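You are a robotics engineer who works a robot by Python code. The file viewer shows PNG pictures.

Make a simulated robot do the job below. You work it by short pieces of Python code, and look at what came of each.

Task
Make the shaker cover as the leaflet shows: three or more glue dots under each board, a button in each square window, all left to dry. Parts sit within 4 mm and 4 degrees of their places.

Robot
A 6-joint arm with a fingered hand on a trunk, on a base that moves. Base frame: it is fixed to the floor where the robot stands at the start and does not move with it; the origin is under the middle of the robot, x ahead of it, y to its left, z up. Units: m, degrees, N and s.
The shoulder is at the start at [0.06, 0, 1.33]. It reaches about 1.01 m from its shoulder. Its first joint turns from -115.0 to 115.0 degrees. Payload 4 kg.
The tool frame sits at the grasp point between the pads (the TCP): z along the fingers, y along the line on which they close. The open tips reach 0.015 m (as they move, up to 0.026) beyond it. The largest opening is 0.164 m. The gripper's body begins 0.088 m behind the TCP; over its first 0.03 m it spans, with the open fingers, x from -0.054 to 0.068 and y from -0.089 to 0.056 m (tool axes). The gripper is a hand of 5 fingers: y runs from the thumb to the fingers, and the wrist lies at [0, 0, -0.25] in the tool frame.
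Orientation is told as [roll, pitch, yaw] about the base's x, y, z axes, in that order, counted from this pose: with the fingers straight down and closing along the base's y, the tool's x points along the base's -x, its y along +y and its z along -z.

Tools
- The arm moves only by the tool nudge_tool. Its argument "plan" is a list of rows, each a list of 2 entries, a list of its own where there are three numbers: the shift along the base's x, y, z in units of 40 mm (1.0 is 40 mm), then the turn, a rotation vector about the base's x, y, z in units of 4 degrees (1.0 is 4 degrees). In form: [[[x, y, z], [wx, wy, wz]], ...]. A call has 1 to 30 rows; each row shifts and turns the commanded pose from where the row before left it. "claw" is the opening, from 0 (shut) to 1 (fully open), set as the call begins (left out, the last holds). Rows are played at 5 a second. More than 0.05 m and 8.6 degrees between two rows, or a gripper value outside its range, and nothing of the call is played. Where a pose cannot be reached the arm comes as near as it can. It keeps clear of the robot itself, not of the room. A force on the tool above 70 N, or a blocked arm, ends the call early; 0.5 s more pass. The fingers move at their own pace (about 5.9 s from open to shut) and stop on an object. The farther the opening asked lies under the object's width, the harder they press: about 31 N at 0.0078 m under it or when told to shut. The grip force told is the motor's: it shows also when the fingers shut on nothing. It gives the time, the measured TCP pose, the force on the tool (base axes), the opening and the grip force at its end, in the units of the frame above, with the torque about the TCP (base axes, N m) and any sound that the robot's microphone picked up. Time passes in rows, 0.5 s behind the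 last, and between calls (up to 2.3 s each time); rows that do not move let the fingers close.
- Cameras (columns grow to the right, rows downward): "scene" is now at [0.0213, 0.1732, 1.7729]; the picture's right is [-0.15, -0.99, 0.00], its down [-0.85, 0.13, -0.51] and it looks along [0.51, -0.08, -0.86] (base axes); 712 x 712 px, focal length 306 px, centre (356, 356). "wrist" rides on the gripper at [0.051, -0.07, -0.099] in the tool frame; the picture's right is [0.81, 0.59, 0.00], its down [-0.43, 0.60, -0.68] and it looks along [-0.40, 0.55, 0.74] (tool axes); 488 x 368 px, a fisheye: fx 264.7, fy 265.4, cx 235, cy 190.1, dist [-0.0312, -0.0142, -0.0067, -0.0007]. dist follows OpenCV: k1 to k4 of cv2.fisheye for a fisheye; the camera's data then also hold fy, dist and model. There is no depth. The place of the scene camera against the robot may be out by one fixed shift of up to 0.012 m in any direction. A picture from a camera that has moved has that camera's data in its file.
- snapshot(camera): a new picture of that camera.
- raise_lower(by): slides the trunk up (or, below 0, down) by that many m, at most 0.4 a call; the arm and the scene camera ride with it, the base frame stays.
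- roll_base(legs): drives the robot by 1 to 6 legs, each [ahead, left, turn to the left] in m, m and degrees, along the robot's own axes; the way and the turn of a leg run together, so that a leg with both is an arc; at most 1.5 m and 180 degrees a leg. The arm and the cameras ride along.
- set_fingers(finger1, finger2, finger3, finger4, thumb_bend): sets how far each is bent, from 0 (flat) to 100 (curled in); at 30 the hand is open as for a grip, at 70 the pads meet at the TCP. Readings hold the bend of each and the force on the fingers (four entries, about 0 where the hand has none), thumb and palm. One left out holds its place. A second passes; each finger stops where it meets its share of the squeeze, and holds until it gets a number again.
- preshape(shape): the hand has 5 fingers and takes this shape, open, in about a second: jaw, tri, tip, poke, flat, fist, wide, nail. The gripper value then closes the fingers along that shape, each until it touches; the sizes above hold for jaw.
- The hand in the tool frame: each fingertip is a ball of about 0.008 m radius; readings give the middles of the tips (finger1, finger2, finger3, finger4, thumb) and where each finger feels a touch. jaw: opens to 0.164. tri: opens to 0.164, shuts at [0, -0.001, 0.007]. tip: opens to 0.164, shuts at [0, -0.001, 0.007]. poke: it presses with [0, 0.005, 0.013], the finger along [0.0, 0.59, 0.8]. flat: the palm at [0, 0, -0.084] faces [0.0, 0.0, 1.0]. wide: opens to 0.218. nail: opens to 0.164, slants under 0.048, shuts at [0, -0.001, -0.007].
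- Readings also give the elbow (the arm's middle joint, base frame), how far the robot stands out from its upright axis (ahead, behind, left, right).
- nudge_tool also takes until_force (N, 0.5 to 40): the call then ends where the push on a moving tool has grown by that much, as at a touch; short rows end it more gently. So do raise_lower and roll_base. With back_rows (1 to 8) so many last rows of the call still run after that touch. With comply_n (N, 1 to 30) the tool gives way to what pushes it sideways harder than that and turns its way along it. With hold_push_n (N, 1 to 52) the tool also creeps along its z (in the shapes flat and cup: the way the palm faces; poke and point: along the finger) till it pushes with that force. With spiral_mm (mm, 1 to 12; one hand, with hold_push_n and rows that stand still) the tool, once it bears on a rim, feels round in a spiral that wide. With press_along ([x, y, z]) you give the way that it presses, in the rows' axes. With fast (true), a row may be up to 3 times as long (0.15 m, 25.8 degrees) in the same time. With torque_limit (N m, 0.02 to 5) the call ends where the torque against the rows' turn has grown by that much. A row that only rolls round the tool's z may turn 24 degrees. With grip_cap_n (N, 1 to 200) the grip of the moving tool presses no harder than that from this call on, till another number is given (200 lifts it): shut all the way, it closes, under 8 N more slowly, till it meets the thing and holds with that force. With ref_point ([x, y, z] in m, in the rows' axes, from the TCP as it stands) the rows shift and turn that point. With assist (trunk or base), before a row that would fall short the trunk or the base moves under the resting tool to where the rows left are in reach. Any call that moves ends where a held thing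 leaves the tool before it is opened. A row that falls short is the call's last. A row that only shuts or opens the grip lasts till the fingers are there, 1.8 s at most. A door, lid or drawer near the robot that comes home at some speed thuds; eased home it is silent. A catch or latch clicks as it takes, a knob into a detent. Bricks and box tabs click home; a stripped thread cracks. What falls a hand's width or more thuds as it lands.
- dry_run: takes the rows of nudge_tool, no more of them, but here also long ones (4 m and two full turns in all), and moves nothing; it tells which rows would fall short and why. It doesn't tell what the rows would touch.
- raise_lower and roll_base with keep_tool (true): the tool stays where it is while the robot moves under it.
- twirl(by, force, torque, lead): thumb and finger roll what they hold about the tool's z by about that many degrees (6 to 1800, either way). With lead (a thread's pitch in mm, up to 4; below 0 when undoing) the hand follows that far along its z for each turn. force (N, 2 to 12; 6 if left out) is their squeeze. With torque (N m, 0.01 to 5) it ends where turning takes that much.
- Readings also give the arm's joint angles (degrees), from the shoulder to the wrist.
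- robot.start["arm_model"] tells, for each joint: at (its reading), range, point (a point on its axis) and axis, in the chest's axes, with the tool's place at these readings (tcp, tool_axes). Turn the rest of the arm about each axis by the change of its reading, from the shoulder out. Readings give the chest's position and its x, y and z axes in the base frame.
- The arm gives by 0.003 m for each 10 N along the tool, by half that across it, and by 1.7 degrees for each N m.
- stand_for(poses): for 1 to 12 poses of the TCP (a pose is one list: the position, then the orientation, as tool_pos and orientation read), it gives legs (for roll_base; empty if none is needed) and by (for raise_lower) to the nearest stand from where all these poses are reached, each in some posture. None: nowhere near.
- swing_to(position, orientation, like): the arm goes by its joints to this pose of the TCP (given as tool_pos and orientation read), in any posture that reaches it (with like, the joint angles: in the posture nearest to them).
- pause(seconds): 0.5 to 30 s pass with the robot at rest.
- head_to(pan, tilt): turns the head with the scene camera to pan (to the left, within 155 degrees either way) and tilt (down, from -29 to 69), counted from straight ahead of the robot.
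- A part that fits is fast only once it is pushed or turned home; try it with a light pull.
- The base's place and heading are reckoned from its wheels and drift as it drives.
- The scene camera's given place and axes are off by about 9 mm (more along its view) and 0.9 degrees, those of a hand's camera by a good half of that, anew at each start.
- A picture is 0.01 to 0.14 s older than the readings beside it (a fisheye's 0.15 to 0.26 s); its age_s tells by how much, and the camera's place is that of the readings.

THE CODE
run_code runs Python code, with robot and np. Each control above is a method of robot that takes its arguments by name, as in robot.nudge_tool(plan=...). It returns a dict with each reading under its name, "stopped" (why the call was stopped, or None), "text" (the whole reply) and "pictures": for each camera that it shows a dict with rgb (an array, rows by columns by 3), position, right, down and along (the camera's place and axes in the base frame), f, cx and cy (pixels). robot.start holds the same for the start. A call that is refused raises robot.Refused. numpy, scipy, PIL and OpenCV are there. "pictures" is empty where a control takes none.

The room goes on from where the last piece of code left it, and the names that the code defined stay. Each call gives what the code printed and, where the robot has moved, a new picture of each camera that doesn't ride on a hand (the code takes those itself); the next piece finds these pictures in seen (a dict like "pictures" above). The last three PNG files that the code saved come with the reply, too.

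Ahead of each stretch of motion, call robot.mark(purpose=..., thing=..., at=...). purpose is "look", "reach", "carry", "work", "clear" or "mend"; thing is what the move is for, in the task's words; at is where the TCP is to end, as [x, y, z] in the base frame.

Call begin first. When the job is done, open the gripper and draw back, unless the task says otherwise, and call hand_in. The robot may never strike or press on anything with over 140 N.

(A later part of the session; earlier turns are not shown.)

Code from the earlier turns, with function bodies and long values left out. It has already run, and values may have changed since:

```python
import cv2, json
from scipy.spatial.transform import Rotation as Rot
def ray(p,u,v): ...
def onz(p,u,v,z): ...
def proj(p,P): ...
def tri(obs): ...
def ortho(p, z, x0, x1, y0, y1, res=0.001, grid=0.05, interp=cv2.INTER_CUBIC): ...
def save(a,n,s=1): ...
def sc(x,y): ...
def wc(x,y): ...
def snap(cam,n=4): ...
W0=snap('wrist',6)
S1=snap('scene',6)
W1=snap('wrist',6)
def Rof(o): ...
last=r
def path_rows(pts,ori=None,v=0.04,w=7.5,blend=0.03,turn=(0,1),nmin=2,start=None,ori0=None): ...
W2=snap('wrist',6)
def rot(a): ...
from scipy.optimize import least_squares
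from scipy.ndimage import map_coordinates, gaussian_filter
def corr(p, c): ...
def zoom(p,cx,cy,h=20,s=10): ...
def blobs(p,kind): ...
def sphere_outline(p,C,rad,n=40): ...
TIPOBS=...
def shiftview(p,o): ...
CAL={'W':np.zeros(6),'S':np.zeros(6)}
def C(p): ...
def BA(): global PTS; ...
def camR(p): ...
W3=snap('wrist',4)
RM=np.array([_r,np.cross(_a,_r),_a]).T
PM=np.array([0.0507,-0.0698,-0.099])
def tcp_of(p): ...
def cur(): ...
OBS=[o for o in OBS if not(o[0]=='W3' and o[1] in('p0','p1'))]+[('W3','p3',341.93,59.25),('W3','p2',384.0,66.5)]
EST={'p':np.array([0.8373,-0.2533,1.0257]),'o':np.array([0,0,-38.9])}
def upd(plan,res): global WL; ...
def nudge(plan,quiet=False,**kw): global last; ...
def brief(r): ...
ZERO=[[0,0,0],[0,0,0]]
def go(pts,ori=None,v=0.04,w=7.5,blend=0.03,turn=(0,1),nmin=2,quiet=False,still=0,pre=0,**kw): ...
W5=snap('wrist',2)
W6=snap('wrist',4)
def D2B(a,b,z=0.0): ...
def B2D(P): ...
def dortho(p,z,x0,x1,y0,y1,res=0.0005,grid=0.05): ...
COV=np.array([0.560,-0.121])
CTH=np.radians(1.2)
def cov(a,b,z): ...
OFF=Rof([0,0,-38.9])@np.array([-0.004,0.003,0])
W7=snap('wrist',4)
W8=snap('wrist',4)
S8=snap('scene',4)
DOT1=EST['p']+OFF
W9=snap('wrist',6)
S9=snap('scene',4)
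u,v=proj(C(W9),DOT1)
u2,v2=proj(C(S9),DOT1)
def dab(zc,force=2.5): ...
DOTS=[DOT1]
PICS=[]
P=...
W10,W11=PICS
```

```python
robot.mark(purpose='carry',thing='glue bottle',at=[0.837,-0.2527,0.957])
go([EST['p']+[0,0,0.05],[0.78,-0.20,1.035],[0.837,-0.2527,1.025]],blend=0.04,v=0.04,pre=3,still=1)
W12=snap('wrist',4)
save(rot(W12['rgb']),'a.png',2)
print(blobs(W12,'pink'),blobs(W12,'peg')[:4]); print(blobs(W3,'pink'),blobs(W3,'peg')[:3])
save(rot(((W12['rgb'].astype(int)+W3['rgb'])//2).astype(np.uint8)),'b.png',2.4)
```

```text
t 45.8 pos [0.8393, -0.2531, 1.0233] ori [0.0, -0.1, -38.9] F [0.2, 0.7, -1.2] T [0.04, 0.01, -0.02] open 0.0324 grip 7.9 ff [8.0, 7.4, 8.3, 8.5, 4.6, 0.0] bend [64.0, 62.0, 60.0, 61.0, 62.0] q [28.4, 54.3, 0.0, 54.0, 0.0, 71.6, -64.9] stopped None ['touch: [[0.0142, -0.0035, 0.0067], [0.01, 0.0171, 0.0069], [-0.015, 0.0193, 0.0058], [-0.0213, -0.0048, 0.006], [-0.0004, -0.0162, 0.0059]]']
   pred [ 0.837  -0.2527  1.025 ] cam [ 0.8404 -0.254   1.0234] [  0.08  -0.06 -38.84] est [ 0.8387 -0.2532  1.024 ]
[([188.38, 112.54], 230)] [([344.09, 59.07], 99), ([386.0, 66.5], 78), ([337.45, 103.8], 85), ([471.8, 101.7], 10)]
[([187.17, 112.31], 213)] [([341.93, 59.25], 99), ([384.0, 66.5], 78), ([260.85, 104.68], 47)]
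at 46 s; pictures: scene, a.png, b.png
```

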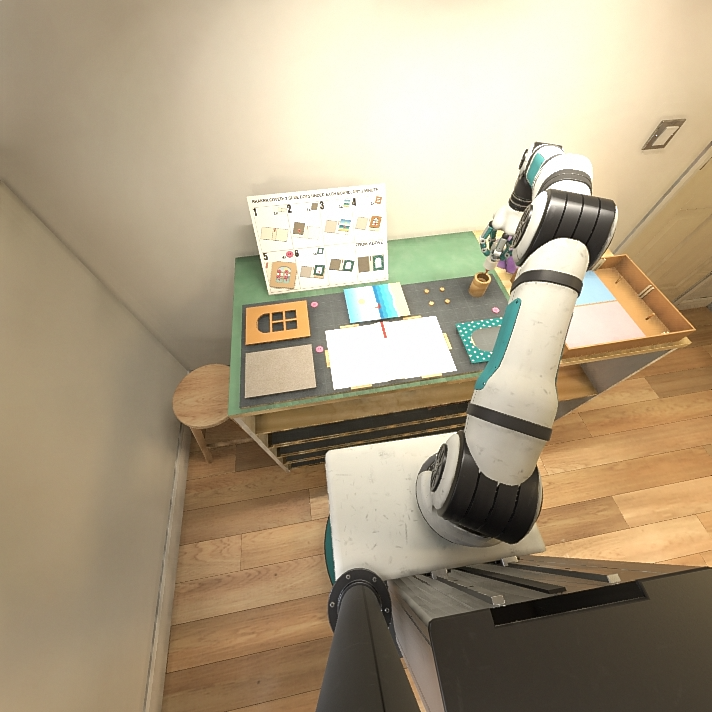

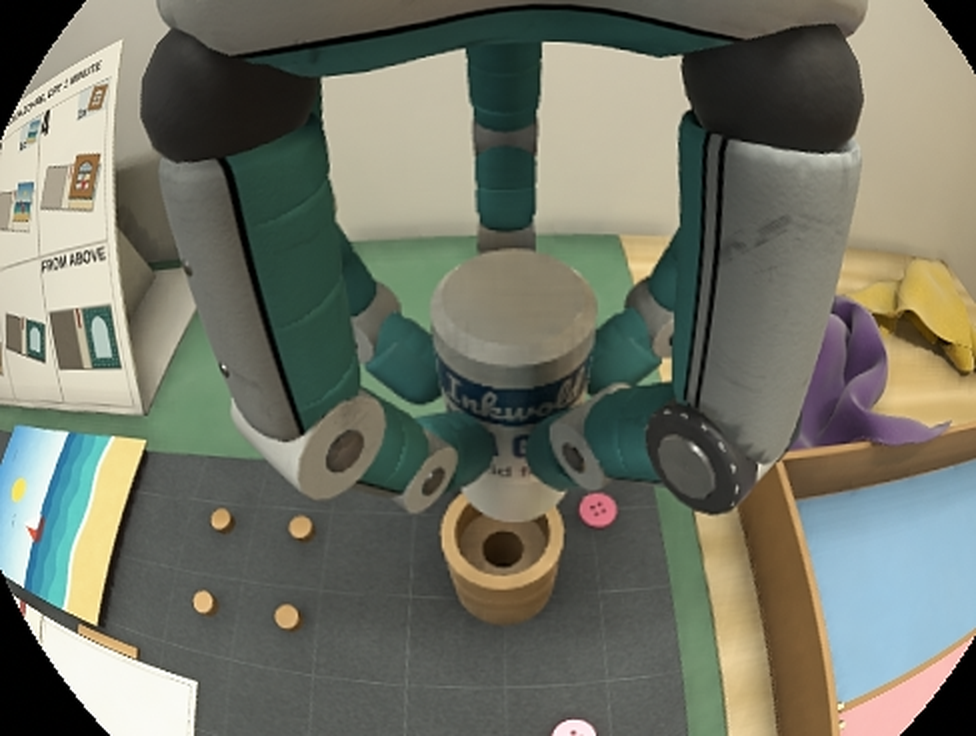

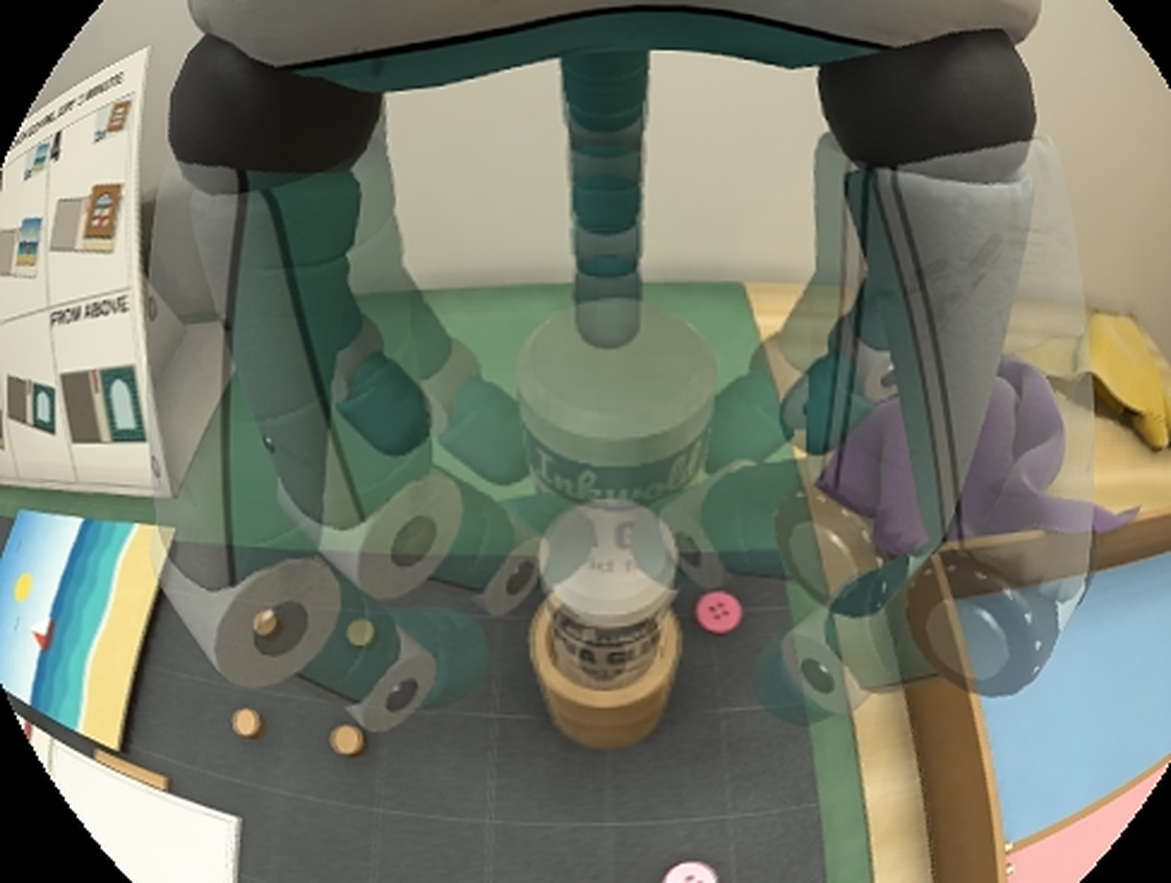

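```python
P=EST['p']+[-0.0008,0.0016,0]
go([[P[0],P[1],1.005],[P[0],P[1],0.9565]],v=0.005,blend=0.005,until_force=3)
W13=snap('wrist',2)
save(np.hstack([rot(W5['rgb']),rot(W13['rgb'])]),'a.png',1.6)
print(blobs(W5,'peg')[:3],blobs(W13,'peg')[:3])
```

```text
t 49.3 pos [0.8353, -0.251, 0.9555] ori [0.1, -0.1, -38.9] F [2.4, 2.0, -1.0] T [0.0, -0.09, 0.01] open 0.0325 grip 7.7 ff [7.3, 7.9, 8.7, 8.5, 4.0, 0.0] bend [64.0, 62.0, 60.0, 61.0, 63.0] q [28.3, 57.6, 0.0, 57.7, 0.1, 64.4, -64.9] stopped None ['touch: [[0.0135, -0.0021, 0.0072], [0.0089, 0.0164, 0.0068], [-0.0149, 0.0186, 0.0065], [-0.021, -0.0063, 0.0064], [-0.0012, -0.0148, 0.0061]]']
   pred [ 0.8379 -0.2516  0.9565] cam [ 0.8363 -0.2518  0.9576] [  0.17  -0.2  -38.88] est [ 0.8372 -0.2515  0.9565]
[([416.03, 91.05], 108), ([358.71, 134.51], 68), ([401.85, 139.36], 85)] [([413.71, 90.26], 105), ([356.22, 134.18], 85), ([399.78, 138.27], 89)]
at 49 s; pictures: scene, a.png
```

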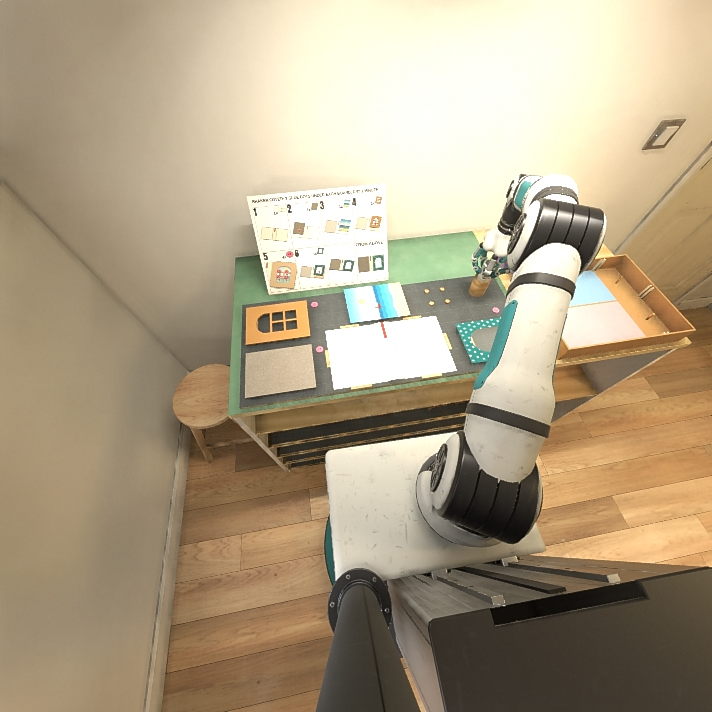

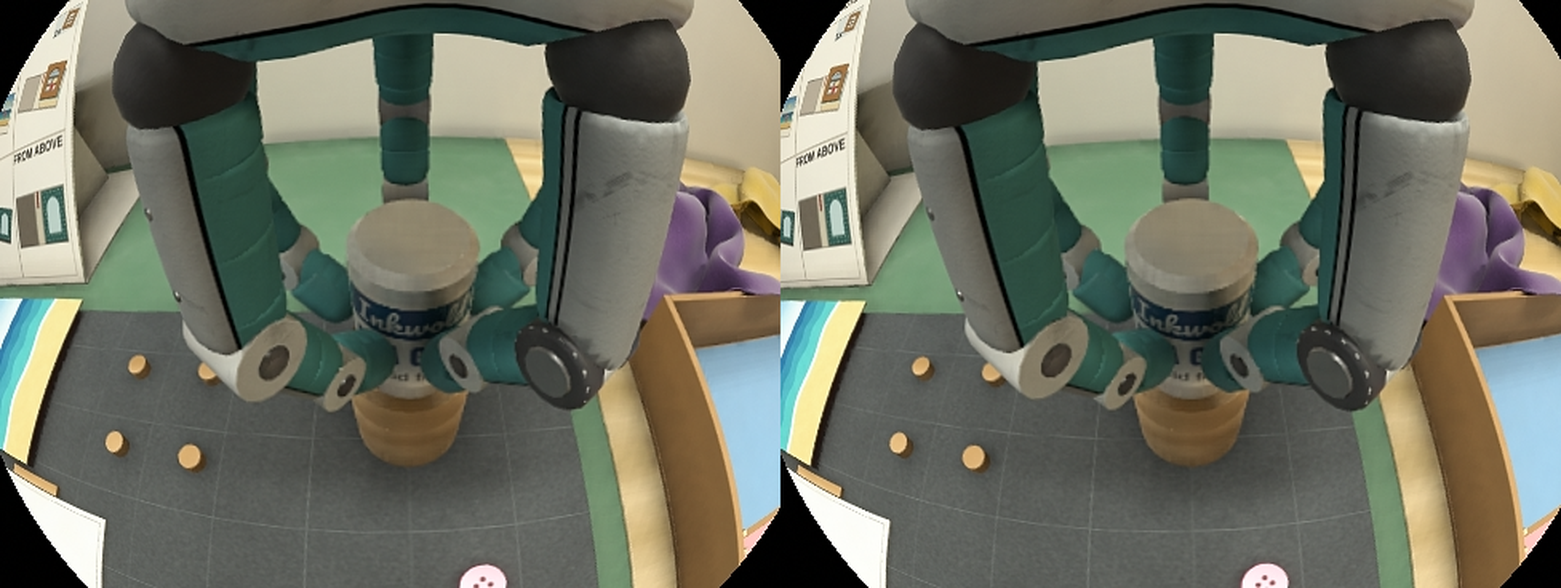

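```python
def polymask(polys,s,holes=()):
    m=np.zeros((368,488),np.uint8)
    for P in polys: cv2.fillPoly(m,[np.round(np.array(P)/s).astype(np.int32)],1)
    for P in holes: cv2.fillPoly(m,[np.round(np.array(P)/s).astype(np.int32)],0)
    m=cv2.dilate(m,np.ones((7,7),np.uint8))[::-1,::-1].copy()
    yy,xx=np.mgrid[:368,:488]; m[np.hypot(xx-235,yy-190)>255]=1
    return m>0
M_GRIP=polymask([[(140,0),(880,0),(865,150),(805,440),(760,505),(720,520),(670,500),(590,500),(560,510),(513,527),(470,510),(415,517),(370,495),(320,503),(280,480),(228,410),(155,165),(138,100)]],2,[[(325,60),(460,50),(475,250),(430,290),(405,300),(375,280),(350,220),(330,130)],[(545,45),(680,60),(675,220),(640,280),(600,290),(540,250)]])
M_OPEN=polymask([[(200,0),(1130,0),(1150,150),(1195,600),(1150,720),(1080,800),(1040,900),(980,912),(935,870),(980,790),(980,660),(1000,600),(915,190),(885,80),(705,60),(692,298),(625,298),(605,65),(415,105),(385,200),(350,420),(315,610),(335,680),(340,790),(387,870),(350,912),(290,890),(190,740),(120,600),(165,180),(178,120)]],2.6)
def smask(polys):
    m=np.zeros((712,712),np.uint8)
    for P in polys: cv2.fillPoly(m,[np.array(P,np.int32)],1)
    return m>0
# objects in the desk frame: a,b,z,yaw,La,Lb
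OBJ=dict(cover=[0.560,-0.121,0.856,0.021,0.203,0.354],grey=[0.533,0.198,0.868,0.015,0.14,0.19],pic=[0.737,-0.118,0.868,0.02,0.14,0.19],win=[0.70,0.197,0.872,0.02,0.14,0.19],frame=[0.543,-0.435,0.868,0.01,0.14,0.19])
OBJ={k:np.array(v) for k,v in OBJ.items()}
def rectpts(o,e,t):
    # e: 0 far,1 near,2 left,3 right ; t in -1..1
    e=np.asarray(e);t=np.asarray(t,float)
    la=np.where(e==0,1,np.where(e==1,-1,t))*o[4]/2; lb=np.where(e==2,1,np.where(e==3,-1,t))*o[5]/2
    c,s=np.cos(o[3]),np.sin(o[3])
    z=o[2]+(la*o[6]+lb*o[7] if len(o)>6 else 0)
    return D2B(o[0]+la*c-lb*s,o[1]+la*s+lb*c,z)
def find_edges(p,mask,f,E,Tt,rng=5,thr=8,inner=0.45):
    # f(e,t)->3D points ; returns e,t,uv,n
    img=p['rgb'].astype(np.float32); H,Wd=img.shape[:2]
    uv=proj(p,f(E,Tt)); tg=proj(p,f(E,Tt+0.005))-uv; tg/=np.linalg.norm(tg,axis=1,keepdims=True)+1e-12
    n=np.stack([tg[:,1],-tg[:,0]],1)
    P=f(E,Tt); cen=P.mean(0); inw=proj(p,P+(cen-P)*0.01)-uv
    n*=-np.sign(np.sum(n*inw,1))[:,None]
    ss=np.arange(-rng-1,rng+1.01,0.25); out=[]
    for i in range(len(E)):
        q=uv[i]+ss[:,None]*n[i]
        if q.min()<2 or q[:,0].max()>Wd-3 or q[:,1].max()>H-3: continue
        if mask is not None and mask[q[:,1].astype(int),q[:,0].astype(int)].any(): continue
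        pr=0
        for k in(-1.5,-0.5,0.5,1.5):
            qq=(q+k*tg[i]).astype(np.float32); pr=pr+cv2.remap(img,qq[None,:,0],qq[None,:,1],cv2.INTER_LINEAR)[0]/4
        g=np.linalg.norm(pr[4:]-pr[:-4],axis=1); sm=ss[2:-2]
        g=np.convolve(g,[.25,.5,.25],'same')
        if g.max()<thr: continue
        pk=[j for j in range(2,len(g)-2) if g[j]>=g[j-1] and g[j]>g[j+1] and g[j]>=inner*g.max()]
        if not pk: continue
        j=pk[0]; sl=slice(max(0,j-3),j+4); ww=np.maximum(g[sl]-0.6*g[j],0)
        out.append((E[i],Tt[i],*(uv[i]+n[i]*np.sum(ww*sm[sl])/ww.sum()),*n[i]))
    return np.array(out).reshape(-1,6)
def samples(name,n=24):
    E=np.repeat(np.arange(4),n);Tt=np.tile(np.linspace(-0.93,0.93,n),4)
    if name=='cover':
        n=50;E=np.repeat(np.arange(4),n);Tt=np.tile(np.linspace(-0.96,0.96,n),4)
        k=np.where(E<2,((abs(Tt)>0.2)&(abs(Tt)<0.36))|(abs(Tt)>0.8),abs(Tt)>0.38)
        E,Tt=E[k],Tt[k]
    return E,Tt
VV=dict(W1=(W1,M_OPEN),W2=(W2,M_OPEN),W3=(W3,np.ones((368,488),bool)),W5=(W5,M_GRIP),W6=(W6,M_GRIP),W7=(W7,M_GRIP),W8=(W8,M_GRIP),W9=(W9,M_GRIP),W10=(W10,M_GRIP),W11=(W11,M_GRIP),W12=(W12,M_GRIP),S1=(S1,smask([[(490,300),(510,300),(505,316),(490,316)]])))
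VIS={n:list(OBJ) for n in VV}
OBS=[o for o in OBS if o[0] in VV and o[1]!='top']
OBS+=[('W6','b2',463.03,57.79),('W6','b3',62.72,76.01),('W6','b1',437.7,148.43),('W6','p2',209.61,98.76),('W6','p3',165.93,101.67),('W5','p2',416.03,91.05),('W5','p0',401.85,139.36),('W12','b4',188.38,112.54),('W12','p3',344.09,59.07),('W12','p2',386.0,66.5),('W12','p1',337.45,103.8)]
DV={n:np.zeros(6) for n in VV}
def dview(p,d):
    q=dict(p);Rz=Rot.from_rotvec(d[3:]).as_matrix(); q['position']=p['position']+d[:3]
    for k in('right','down','along'): q[k]=Rz@p[k]
    return q
def CV(n): return dview(C(VV[n][0]),DV[n])
def measure_all(rng):
    global ED
    ED={}
    for n,(p,m) in VV.items():
        for k in VIS[n]:
            e=find_edges(CV(n),m,lambda E,T:rectpts(OBJ[k],E,T),*samples(k),rng=rng if n[0]=='W' else min(rng,2.5),inner=0.99 if k=='cover' else 0.45,thr=14)
            if len(e)>3: ED[n,k]=e
TIPS=[(np.array(t),uv) for t,(_,_,uv) in zip([[0,-0.09,0.007],[0.0856,-0.0278,0.007],[-0.0529,0.0728,0.007]],TIPOBS)]
TOOLCAM=dict(W0); TOOLCAM['position']=PM; TOOLCAM['right'],TOOLCAM['down'],TOOLCAM['along']=RM.T
EXTRA=[]
def BA2(verbose=True):
    vn=list(VV); on=list(OBJ); pn=sorted({o[1] for o in OBS})
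    x0=np.r_[CAL['W'],CAL['S'],np.ravel([DV[n] for n in vn]),np.ravel([OBJ[k] for k in on]),np.ravel([PTS[k] for k in pn])]
    def un(x):
        i=12+6*len(vn); j=i+6*len(on)
        return x[:6],x[6:12],dict(zip(vn,x[12:i].reshape(-1,6))),dict(zip(on,x[i:j].reshape(-1,6))),dict(zip(pn,x[j:].reshape(-1,3)))
    def rob(r): return np.sign(r)*np.sqrt(np.log1p(r*r))
    def f(x):
        cw,cs,dv,ob,pt=un(x)
        cams={n:dview(corr(VV[n][0],cw if n[0]=='W' else cs),dv[n]) for n in vn}
        res=[rob(np.sum((proj(cams[n],rectpts(ob[k],e[:,0],e[:,1]))-e[:,2:4])*e[:,4:6],1)/0.6)*0.7 for (n,k),e in ED.items()]
        res+=[rob((proj(cams[o[0]],pt[o[1]])-o[2:])/1.0)*2 for o in OBS]
        tc=corr(TOOLCAM,cw)
        res+=[(proj(tc,P)-uv)/0.8 for P,uv in TIPS]
        res+=[cw[:3]/0.003,cw[3:]/0.006,cs[:3]/0.008,cs[3:]/0.01]+[dv[n]/[.0008,.0008,.0008,.001,.001,.001] for n in vn]
        res+=[np.atleast_1d(g(cams,ob,pt,tc)) for g in EXTRA]
        return np.concatenate(res)
    s=least_squares(f,x0,x_scale=0.001,max_nfev=25)
    sd=un(np.sqrt(np.diag(np.linalg.pinv(s.jac.T@s.jac))))
    cw,cs,dv,ob,pt=un(s.x); CAL['W'],CAL['S']=cw,cs; DV.update(dv);OBJ.update(ob);PTS.update(pt)
    if verbose:
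        print('rms',np.sqrt(np.mean(s.fun**2)),len(s.fun)); print(cw*1000,sd[0]*1000);print(cs*1000)
        for k in on: print(k,ob[k],np.round(sd[3][k]*1000,1))
        for k in pn: print(k,pt[k],B2D(pt[k]))
        for n in vn: print(n,np.round(dv[n]*1000,1))
import time;t0=time.time()
measure_all(6);BA2(False);measure_all(3);BA2()
print(time.time()-t0)
def show(n,s=3):
    p=CV(n);img=cv2.resize(p['rgb'],None,fx=s,fy=s,interpolation=cv2.INTER_CUBIC)
    for (m,k),e in ED.items():
        if m==n:
            for q in e[:,2:4]: cv2.circle(img,tuple(np.round((q+0.5)*s-0.5).astype(int)),1,(0,0,255),-1)
            for q in proj(p,rectpts(OBJ[k],e[:,0],e[:,1]+0.02)): cv2.circle(img,tuple(np.round((q+0.5)*s-0.5).astype(int)),1,(255,0,0),-1)
    return img
save(rot(show('W9')),'a.png');save(rot(show('W11')),'b.png')
```

```text
rms 0.31878820817705567 2184
[-0.5557  2.1429  0.7    -1.9801  6.5067  8.1483] [0.277  0.3348 0.4374 1.1511 1.0756 1.0338]
[-2.4936  0.8835 -1.8017  4.8779 -4.9375 -9.5124]
cover [ 0.5616 -0.1154  0.8539  0.0198  0.2048  0.3598] [0.4 0.4 0.6 1.4 0.4 0.5]
grey [0.5369 0.2087 0.862  0.0203 0.1451 0.1951] [0.6 0.8 0.8 2.1 0.4 0.6]
pic [ 0.7485 -0.1115  0.8613  0.0208  0.1457  0.1953] [0.5 0.5 0.7 2.3 0.4 0.4]
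win [0.7112 0.2124 0.865  0.0195 0.1452 0.1955] [0.8 0.9 0.8 2.4 0.4 0.6]
frame [ 0.5476 -0.4326  0.8619  0.0181  0.1398  0.1797] [0.5 0.6 0.8 4.8 0.5 0.7]
b1 [0.7228 0.2885 0.8545] [0.7729 0.0916 0.8545]
b2 [0.5507 0.2406 0.8551] [0.5942 0.0899 0.8551]
b3 [ 0.7667 -0.3068  0.8546] [ 0.6612 -0.4948  0.8546]
b4 [ 0.8944 -0.2921  0.8581] [ 0.7883 -0.5136  0.8581]
p0 [ 0.8214 -0.0806  0.8586] [ 0.7726 -0.2904  0.8586]
p1 [ 0.8364 -0.1336  0.8588] [ 0.7734 -0.3455  0.8588]
p2 [ 0.7682 -0.0965  0.8595] [ 0.717  -0.2921  0.8595]
p3 [ 0.7836 -0.1492  0.8593] [ 0.7182 -0.3469  0.8593]
W1 [-0.4 -1.1 -0.6 -0.1  0.9 -0.1]
W2 [-0.   0.6 -0.2  0.2 -0.  -0.1]
W3 [ 0.8  0.4  0.3  0.2 -0.4 -0. ]
W5 [ 0.5  0.6  0.1  0.1 -0.1 -0.2]
W6 [-1.1  0.5 -0.1  0.3  0.5  0. ]
W7 [ 0.6  0.8  0.5 -0.6 -0.3  0.3]
W8 [ 0.4 -1.3 -0.5 -0.9 -0.3 -0. ]
W9 [-0.2 -0.3 -0.3 -1.3 -0.1  1.1]
W10 [ 0.8  0.9  0.5  1.  -0.5 -0.4]
W11 [-0.7 -0.2  0.4  1.1  0.1 -0.1]
W12 [-0.7 -1.1 -0.1 -0.3  0.3 -0.2]
S1 [-0.   0.   0.  -0.  -0.   0.1]
21.205731630325317
at 49 s; pictures: a.png, b.png
```

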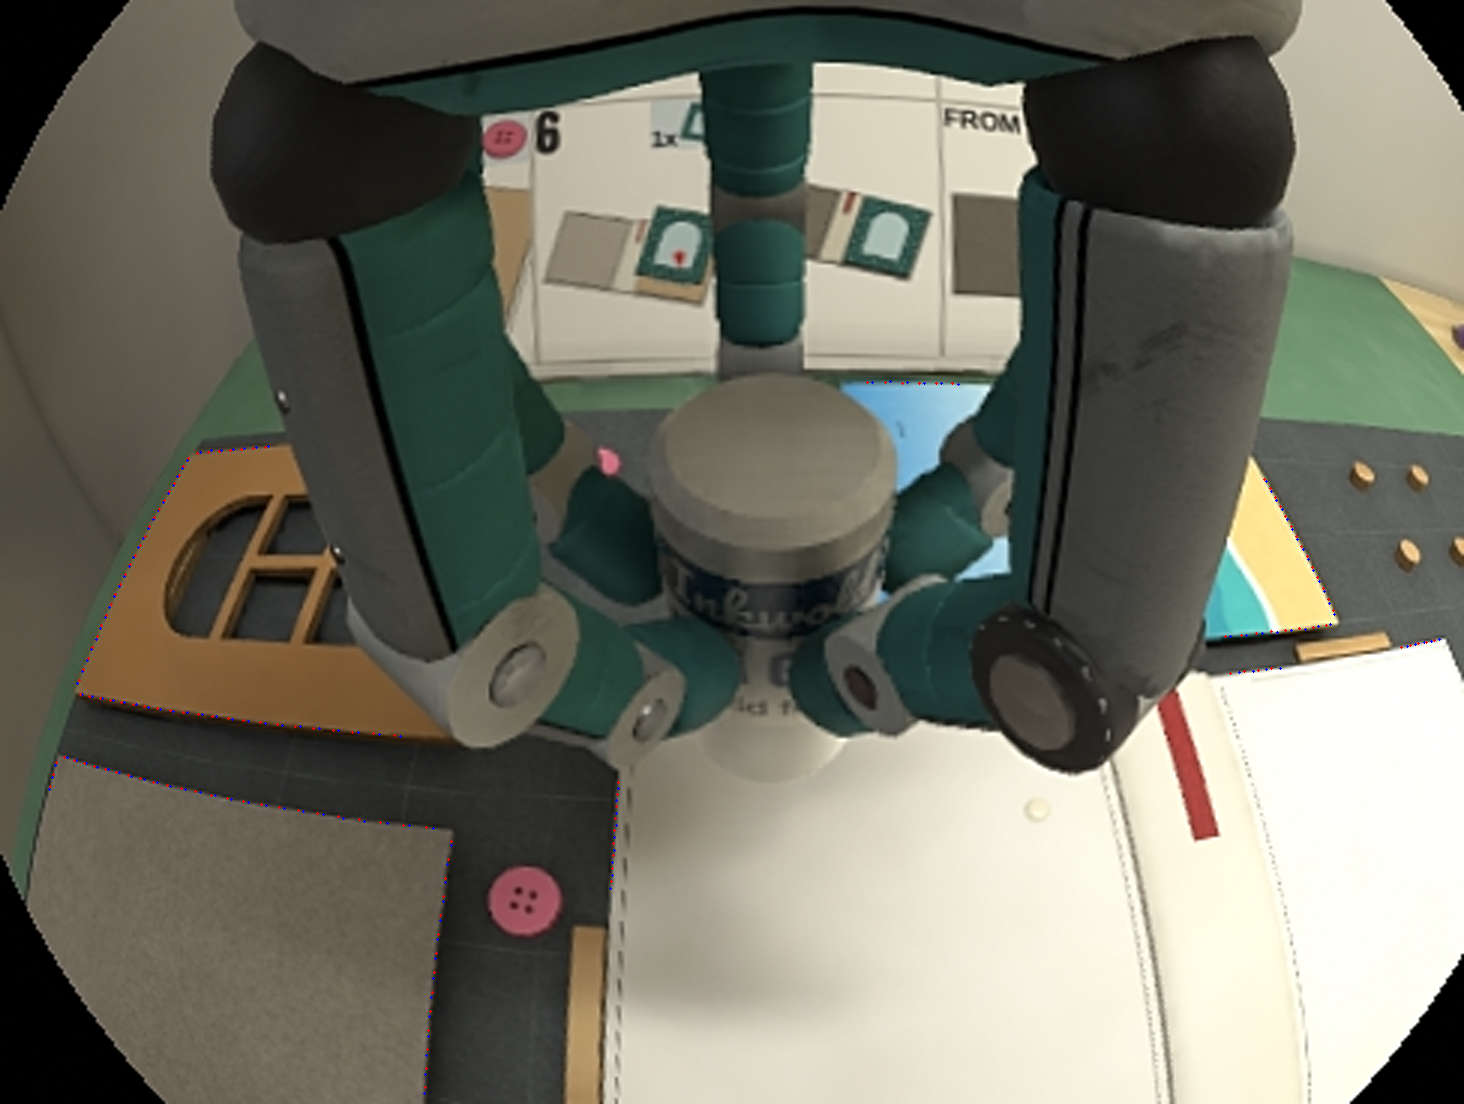

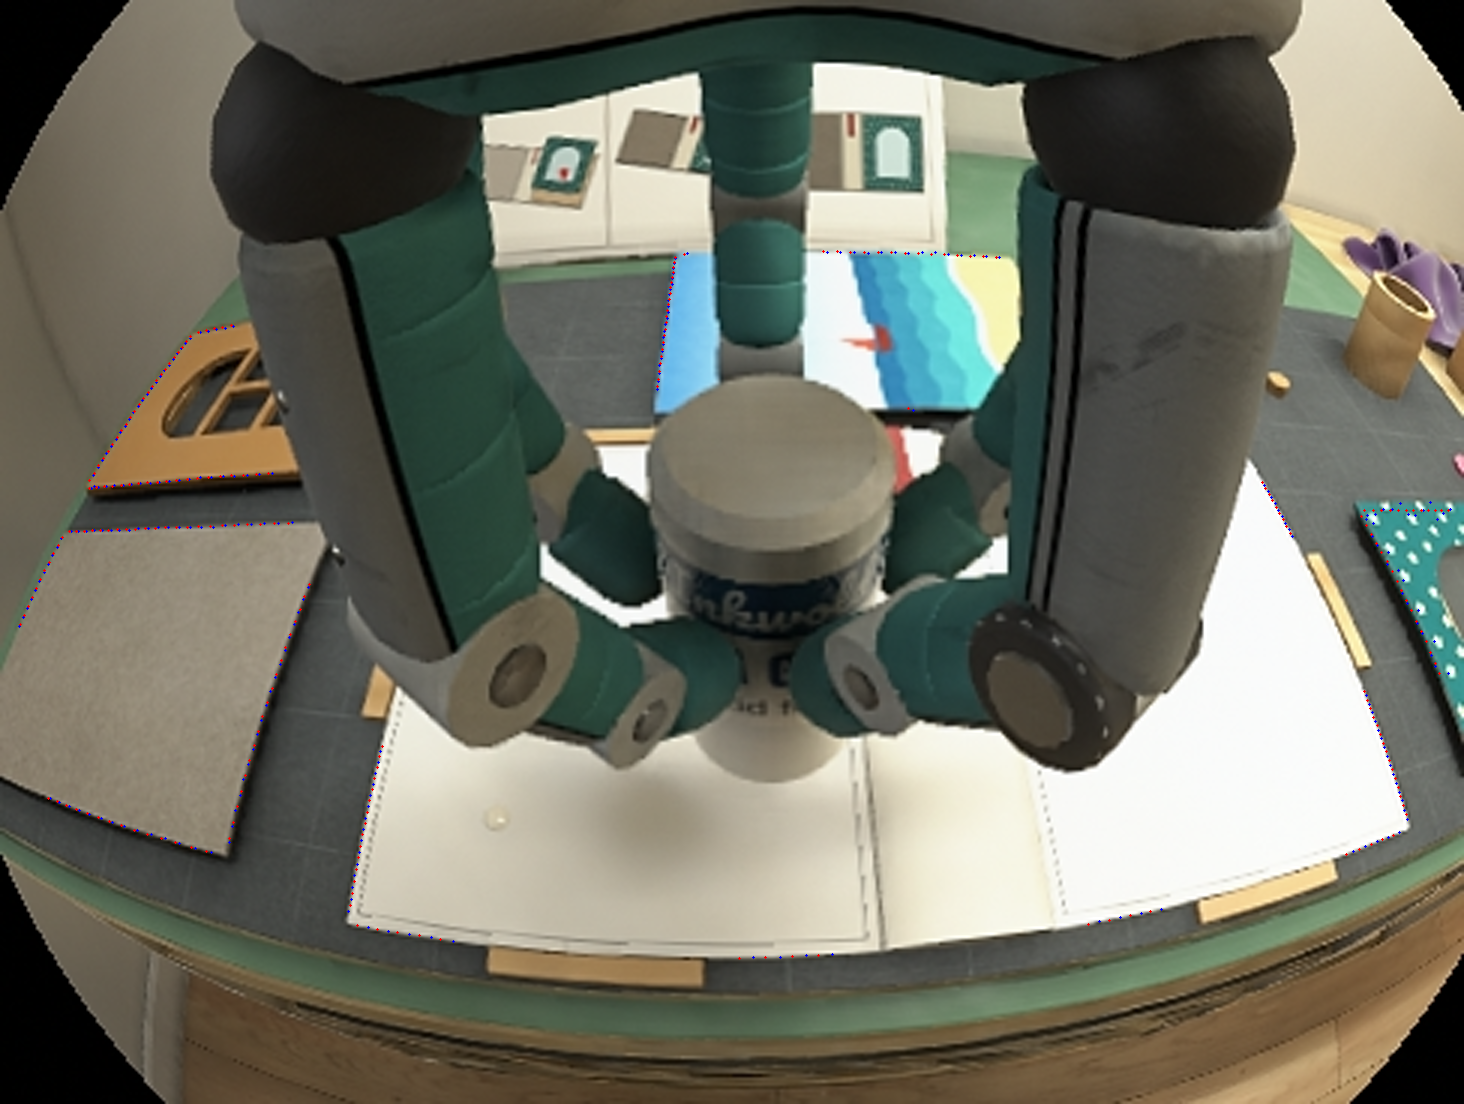

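```python
def oortho(p,o,z,a0,a1,b0,b1,res=0.0003,ticks=0.01):
    xs=np.arange(a1,a0,-res); ys=np.arange(b1,b0,-res)
    X,Y=np.meshgrid(xs,ys,indexing='ij'); c,s=np.cos(o[3]),np.sin(o[3])
    uv=proj(p,D2B(o[0]+X*c-Y*s,o[1]+X*s+Y*c,z)).astype(np.float32)
    img=cv2.remap(np.ascontiguousarray(p['rgb']),uv[...,0],uv[...,1],cv2.INTER_CUBIC)
    if ticks:
        for k in range(int(np.ceil(a0/ticks)),int(a1/ticks)+1):
            r=int(round((a1-k*ticks)/res)); cv2.line(img,(0,r),(8,r),(255,0,0),1); cv2.putText(img,'%d'%round(k*ticks*1000),(10,r+4),0,0.35,(255,0,0),1)
        for k in range(int(np.ceil(b0/ticks)),int(b1/ticks)+1):
            cc=int(round((b1-k*ticks)/res)); cv2.line(img,(cc,0),(cc,8),(255,0,0),1)
            if k%2==0: cv2.putText(img,'%d'%round(k*ticks*1000),(cc-10,20),0,0.35,(255,0,0),1)
    return img
o=OBJ['cover']
ims=[oortho(CV(n),o,o[2],0.0,0.125,-0.2,0.2) for n in('W6','W7')]+[oortho(CV('W11'),o,o[2],-0.125,-0.03,-0.2,0.2)]
save(np.vstack(ims),'a.png')
from scipy.signal import find_peaks
def darklines(n,a0,a1,b0,b1,axis):
    im=oortho(CV(n),o,o[2],a0,a1,b0,b1,0.0002,0).astype(float).mean(2).mean(axis)
    d=gaussian_filter(im,8)-gaussian_filter(im,1)
    pk,_=find_peaks(d,height=4)
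    return [(round(((b1 if axis==0 else a1)-k*0.0002)*1000,1),int(d[k])) for k in pk]
print(darklines('W11',-0.09,-0.07,-0.178,0.178,0));print(darklines('W7',0.0,0.03,-0.178,0.178,0));print(darklines('W6',0.06,0.09,-0.178,0.178,0))
print(darklines('W11',-0.101,-0.08,0.04,0.17,1),darklines('W11',-0.101,-0.08,-0.17,-0.04,1),darklines('W6',0.08,0.101,0.04,0.17,1),darklines('W6',0.08,0.101,-0.17,-0.04,1))
ims=[oortho(CV('W12'),o,0.852,0.08,0.26,-0.40,-0.1,0.0004)]
im=oortho(CV('W12'),o,0.852,0.12,0.15,-0.40,-0.1,0.0002,0).astype(float).mean(2).mean(0); d=gaussian_filter(im,1.5)-gaussian_filter(im,10); print(-0.1-find_peaks(d,height=2.5)[0]*0.0002)
save(ims[0],'b.png')
```

```text
[(np.float64(176.4), 18), (np.float64(29.2), 21), (np.float64(24.8), 41), (np.float64(-24.4), 5), (np.float64(-28.6), 14)]
[(np.float64(176.2), 19), (np.float64(28.8), 20), (np.float64(24.4), 43), (np.float64(-24.8), 8), (np.float64(-29.0), 18)]
[(np.float64(175.2), 4), (np.float64(29.2), 6), (np.float64(24.0), 4), (np.float64(6.6), 34), (np.float64(-0.8), 35), (np.float64(-24.2), 30), (np.float64(-28.8), 14), (np.float64(-176.0), 8)]
[(np.float64(-98.4), 19)] [(np.float64(-98.4), 7)] [(np.float64(98.2), 8)] [(np.float64(98.6), 10)]
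[-0.1502 -0.2    -0.25   -0.3    -0.349  -0.3994]
at 49 s; pictures: a.png, b.png
```

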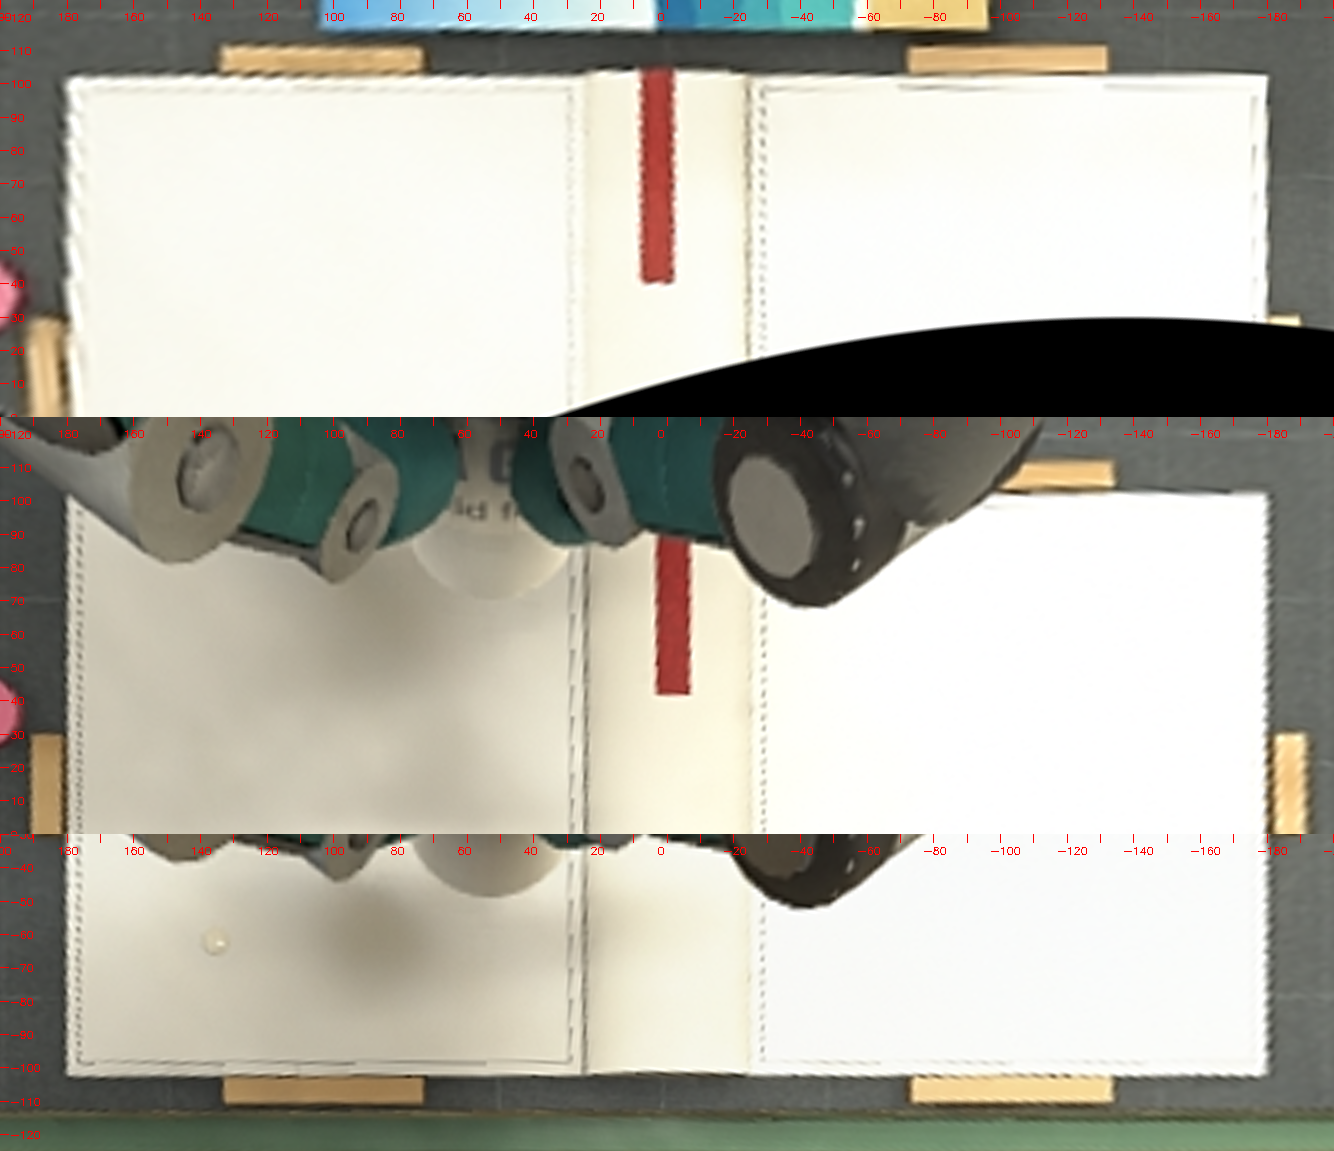

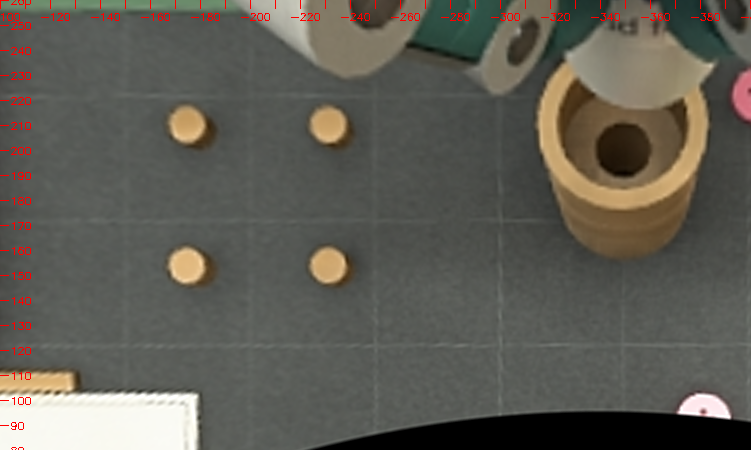

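```python
def act(fn,**kw):
    global last
    last=fn(**kw); pred,cp,co=upd([],last); brief(last); print('  tips',last['fingertips']); return last
def opt(o,a,b,z):
    c,s=np.cos(o[3]),np.sin(o[3]); return D2B(o[0]+a*c-b*s,o[1]+a*s+b*c,z)
robot.mark(purpose='clear',thing='glue bottle',at=[0.837,-0.2515,1.03])
act(robot.preshape,shape='tri')
YP=15+np.degrees(0.020)-90
P=opt(OBJ['grey'],0.0085,0,0.93)
robot.mark(purpose='reach',thing='grey board',at=opt(OBJ['grey'],0.0085,0,0.871).tolist())
go([EST['p']+[0,0,0.085],opt(OBJ['cover'],0.03,0.12,1.02),P+[0,0,0.03],P],[0,0,YP],blend=0.035,turn=(0.1,0.85),still=1)
W14=snap('wrist',4);S14=snap('scene',4)
save(rot(W14['rgb']),'a.png',2.6)
print(last['fingertips'])
```

```text
t 50.2 pos [0.8339, -0.252, 0.9571] ori [0.0, -0.1, -38.9] F [0.3, 0.0, 0.3] T [0.04, 0.0, -0.01] open 0.1536 grip 0.1 ff [0.0, 0.0, 0.0, 0.0, 0.1, 0.0] bend [12.0, 33.0, 32.0, 14.0, 33.0] q [28.3, 57.6, 0.0, 57.7, 0.0, 64.4, -64.8] stopped None []
  tips [[0.1051, -0.0336, -0.004], [0.0508, 0.0675, 0.0076], [-0.0489, 0.0692, 0.0085], [-0.1038, -0.0339, -0.0036], [-0.0003, -0.0859, 0.0075]]
t 55.8 pos [0.4752, 0.3443, 0.9287] ori [-0.1, -0.1, -74.0] F [0.7, 0.0, -0.7] T [-0.03, 0.02, -0.02] open 0.1636 grip 0.0 ff [0.1, 0.0, 0.0, 0.0, 0.0, 0.0] bend [0.0, 30.0, 30.0, 0.0, 30.0] q [-38.2, 35.5, 0.0, 102.5, 0.0, 42.0, 36.8] stopped None []
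   pred [0.4727 0.3429 0.93  ] cam [0.4766 0.3428 0.9294] [ -0.1   -0.07 -74.06] est [0.4746 0.3433 0.9294]
[[0.1136, -0.0373, -0.0115], [0.0529, 0.0726, 0.0057], [-0.0533, 0.0724, 0.0063], [-0.1134, -0.0372, -0.0112], [-0.0002, -0.0902, 0.0066]]
at 56 s; pictures: scene, a.png
```

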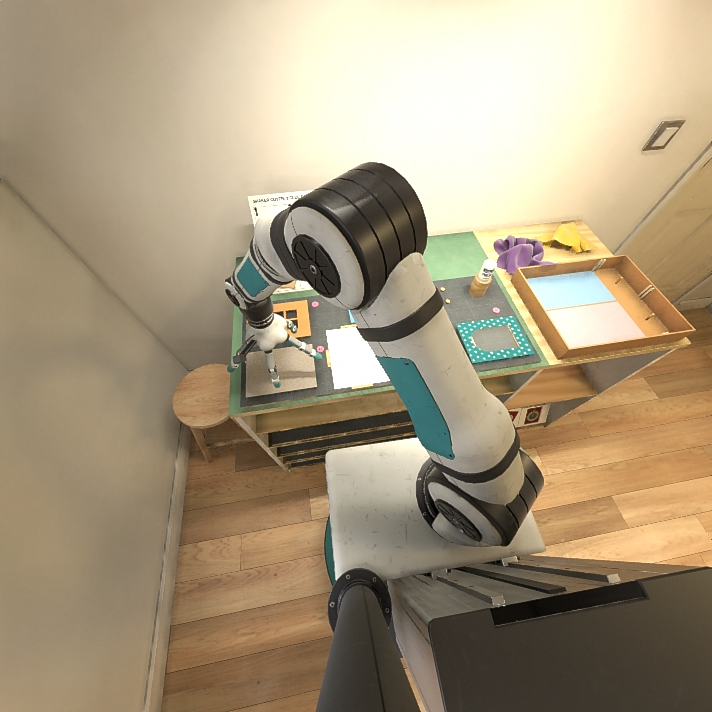

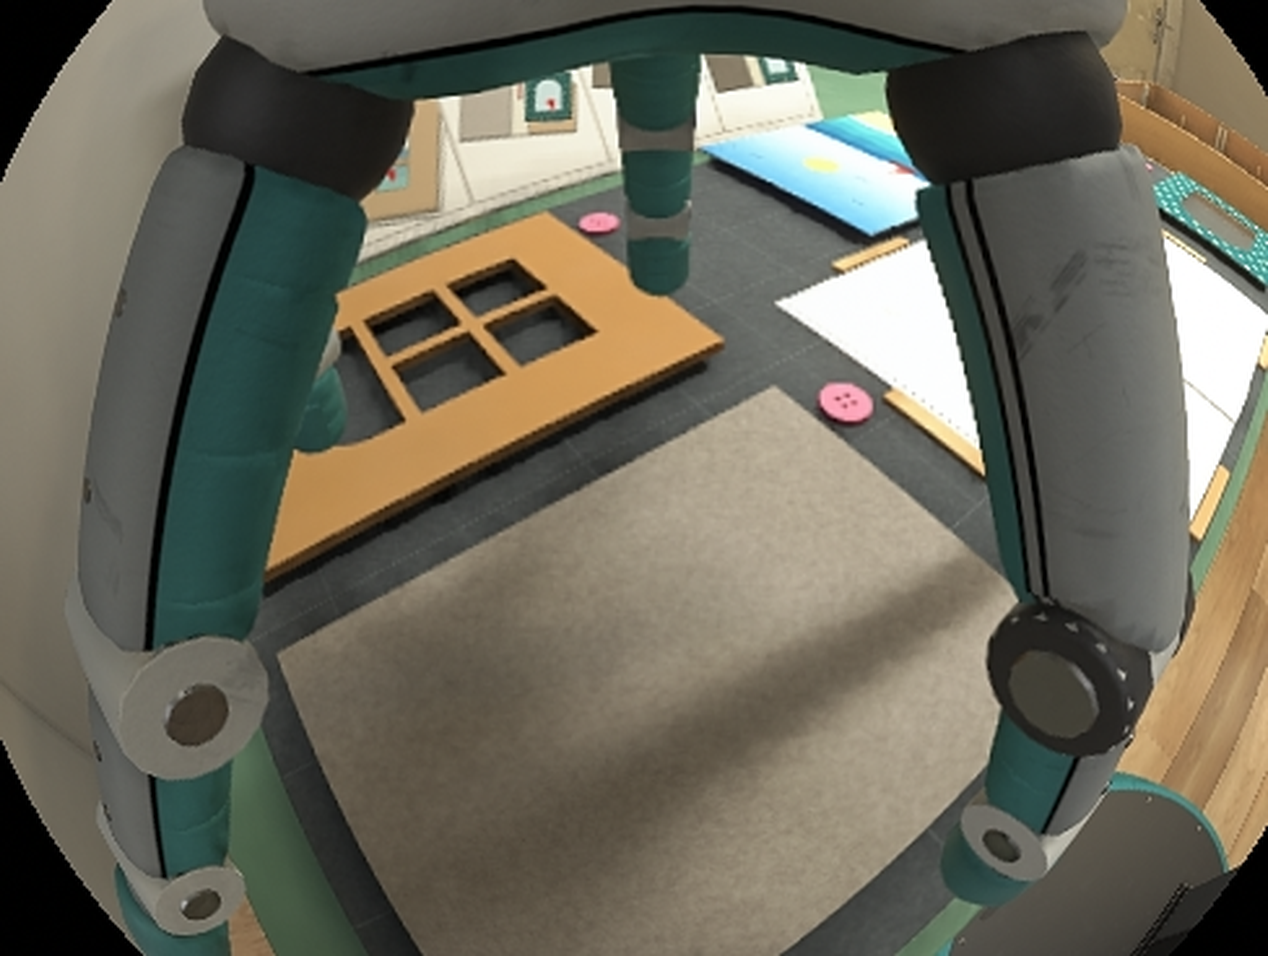

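```python
M_TRI=polymask([[(200,0),(1130,0),(1150,150),(1195,600),(1150,720),(1080,800),(1040,900),(980,912),(935,870),(980,790),(980,660),(1000,600),(915,190),(885,80),(705,60),(692,298),(625,298),(605,65),(415,105),(385,190),(340,300),(350,420),(335,455),(295,460),(258,630),(272,690),(235,780),(248,900),(230,956),(120,956),(60,600),(80,400),(165,150),(178,120)]],2.6)
def addview(n,p,m,vis):
    VV[n]=(p,m);VIS[n]=list(vis);DV[n]=np.zeros(6)
def pre_img(p,k):
    if k!='frame': return p
    a=p['rgb']; q=dict(p)
    # stars are removed by a grey-level opening
    ks=9 if p.get('model')=='fisheye' else 5
    q['rgb']=cv2.morphologyEx(np.ascontiguousarray(a),cv2.MORPH_OPEN,cv2.getStructuringElement(cv2.MORPH_ELLIPSE,(ks,ks)))
    return q
def measure_all(rng,only=None):
    for n,(p,m) in VV.items():
        if only and n not in only: continue
        for k in VIS[n]:
            e=find_edges(pre_img(CV(n),k),m,lambda E,T:rectpts(OBJ[k],E,T),*samples(k),rng=rng if n[0]=='W' else min(rng,2.5),inner=0.99 if k in('cover','frame') else 0.45,thr=14)
            if len(e)>3: ED[n,k]=e
            else: ED.pop((n,k),None)
addview('W14',W14,M_TRI,['cover','grey','pic','win'])
OBJ['frame']=np.array([0.549,-0.441,0.862,0.02,0.145,0.195])
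print(blobs(W14,'pink'))
def addbuttons(n,keys):
    bl=blobs(VV[n][0],'pink')
    for k in keys:
        q=proj(CV(n),PTS[k]); b=min(bl,key=lambda t:np.linalg.norm(t[0]-q))
        if np.linalg.norm(b[0]-q)<5: OBS.append((n,k,*b[0]))
addbuttons('W14',['b1','b2']);addbuttons('W9',['b2']);addbuttons('W8',['b2']);addbuttons('W10',['b1'])
measure_all(5);BA2(False);measure_all(3);BA2()
act(robot.set_fingers,finger2=24,finger3=24,thumb_bend=25)
```

```text
[([161.83, 212.71], 236), ([256.86, 281.92], 91)]
rms 0.2411804309061164 2413
[-0.6195  2.1185  0.645  -2.0435  6.4416  8.4507] [0.2678 0.3276 0.4348 1.0078 0.9107 0.8865]
[-1.0957 -0.3619 -0.9916  3.9076 -5.9231 -8.8519]
cover [ 0.5616 -0.1157  0.8543  0.0193  0.2046  0.3594] [0.4 0.4 0.6 1.3 0.4 0.4]
grey [0.5371 0.208  0.8625 0.0191 0.1449 0.195 ] [0.5 0.6 0.6 1.8 0.3 0.4]
pic [ 0.7482 -0.1118  0.8617  0.0207  0.1455  0.195 ] [0.5 0.4 0.6 2.1 0.4 0.4]
win [0.711  0.2115 0.8656 0.0185 0.1448 0.1953] [0.6 0.6 0.6 2.1 0.4 0.5]
frame [ 0.5504 -0.443   0.8621  0.0196  0.1456  0.2017] [0.5 0.6 0.7 2.7 0.5 0.8]
b1 [0.7226 0.2872 0.8555] [0.7723 0.0904 0.8555]
b2 [0.5504 0.2397 0.8557] [0.5937 0.0891 0.8557]
b3 [ 0.7666 -0.3067  0.8547] [ 0.661  -0.4947  0.8547]
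b4 [ 0.894  -0.292   0.8584] [ 0.788  -0.5135  0.8584]
p0 [ 0.8212 -0.0808  0.8589] [ 0.7723 -0.2906  0.8589]
p1 [ 0.8362 -0.1337  0.8591] [ 0.7731 -0.3455  0.8591]
p2 [ 0.768  -0.0967  0.8597] [ 0.7168 -0.2921  0.8597]
p3 [ 0.7834 -0.1492  0.8595] [ 0.7181 -0.3469  0.8595]
W1 [-0.4 -1.  -0.6 -0.2  1.  -0.2]
W2 [-0.1  0.7 -0.2  0.2  0.  -0. ]
W3 [ 0.7  0.5  0.3  0.2 -0.3  0. ]
W5 [ 0.3  0.7  0.1  0.1 -0.  -0.1]
W6 [-1.1  0.5 -0.2  0.2  0.5  0.1]
W7 [ 0.8  0.6  0.6 -0.7 -0.4  0.1]
W8 [ 0.6 -1.5 -0.4 -0.9 -0.4 -0.2]
W9 [ 0.  -0.6 -0.3 -1.3 -0.2  0.8]
W10 [ 1.2  0.7  0.6  1.  -0.5 -0.8]
W11 [-0.4 -0.4  0.5  1.2  0.1 -0.6]
W12 [-0.9 -1.  -0.1 -0.3  0.3 -0.1]
S1 [-0.   0.   0.   0.  -0.   0.1]
W14 [-0.9  0.8 -0.4 -0.  -0.   1.2]
t 56.6 pos [0.4751, 0.3443, 0.9287] ori [-0.1, -0.1, -74.0] F [-0.5, -0.3, 0.0] T [-0.01, 0.02, -0.05] open 0.1134 grip 0.1 ff [0.0, 0.1, 0.1, 0.1, 0.0, 0.0] bend [0.0, 24.0, 24.0, 0.0, 28.0] q [-38.3, 35.6, 0.0, 102.5, 0.0, 42.0, 36.9] stopped None ['mean force: [-0.04, 0.28, -0.03]']
  tips [[0.1136, -0.0373, -0.0115], [0.0568, 0.0784, 0.003], [-0.0575, 0.0788, 0.003], [-0.1134, -0.0372, -0.0112], [0.0001, -0.0965, 0.0037]]
at 57 s; pictures: scene
```

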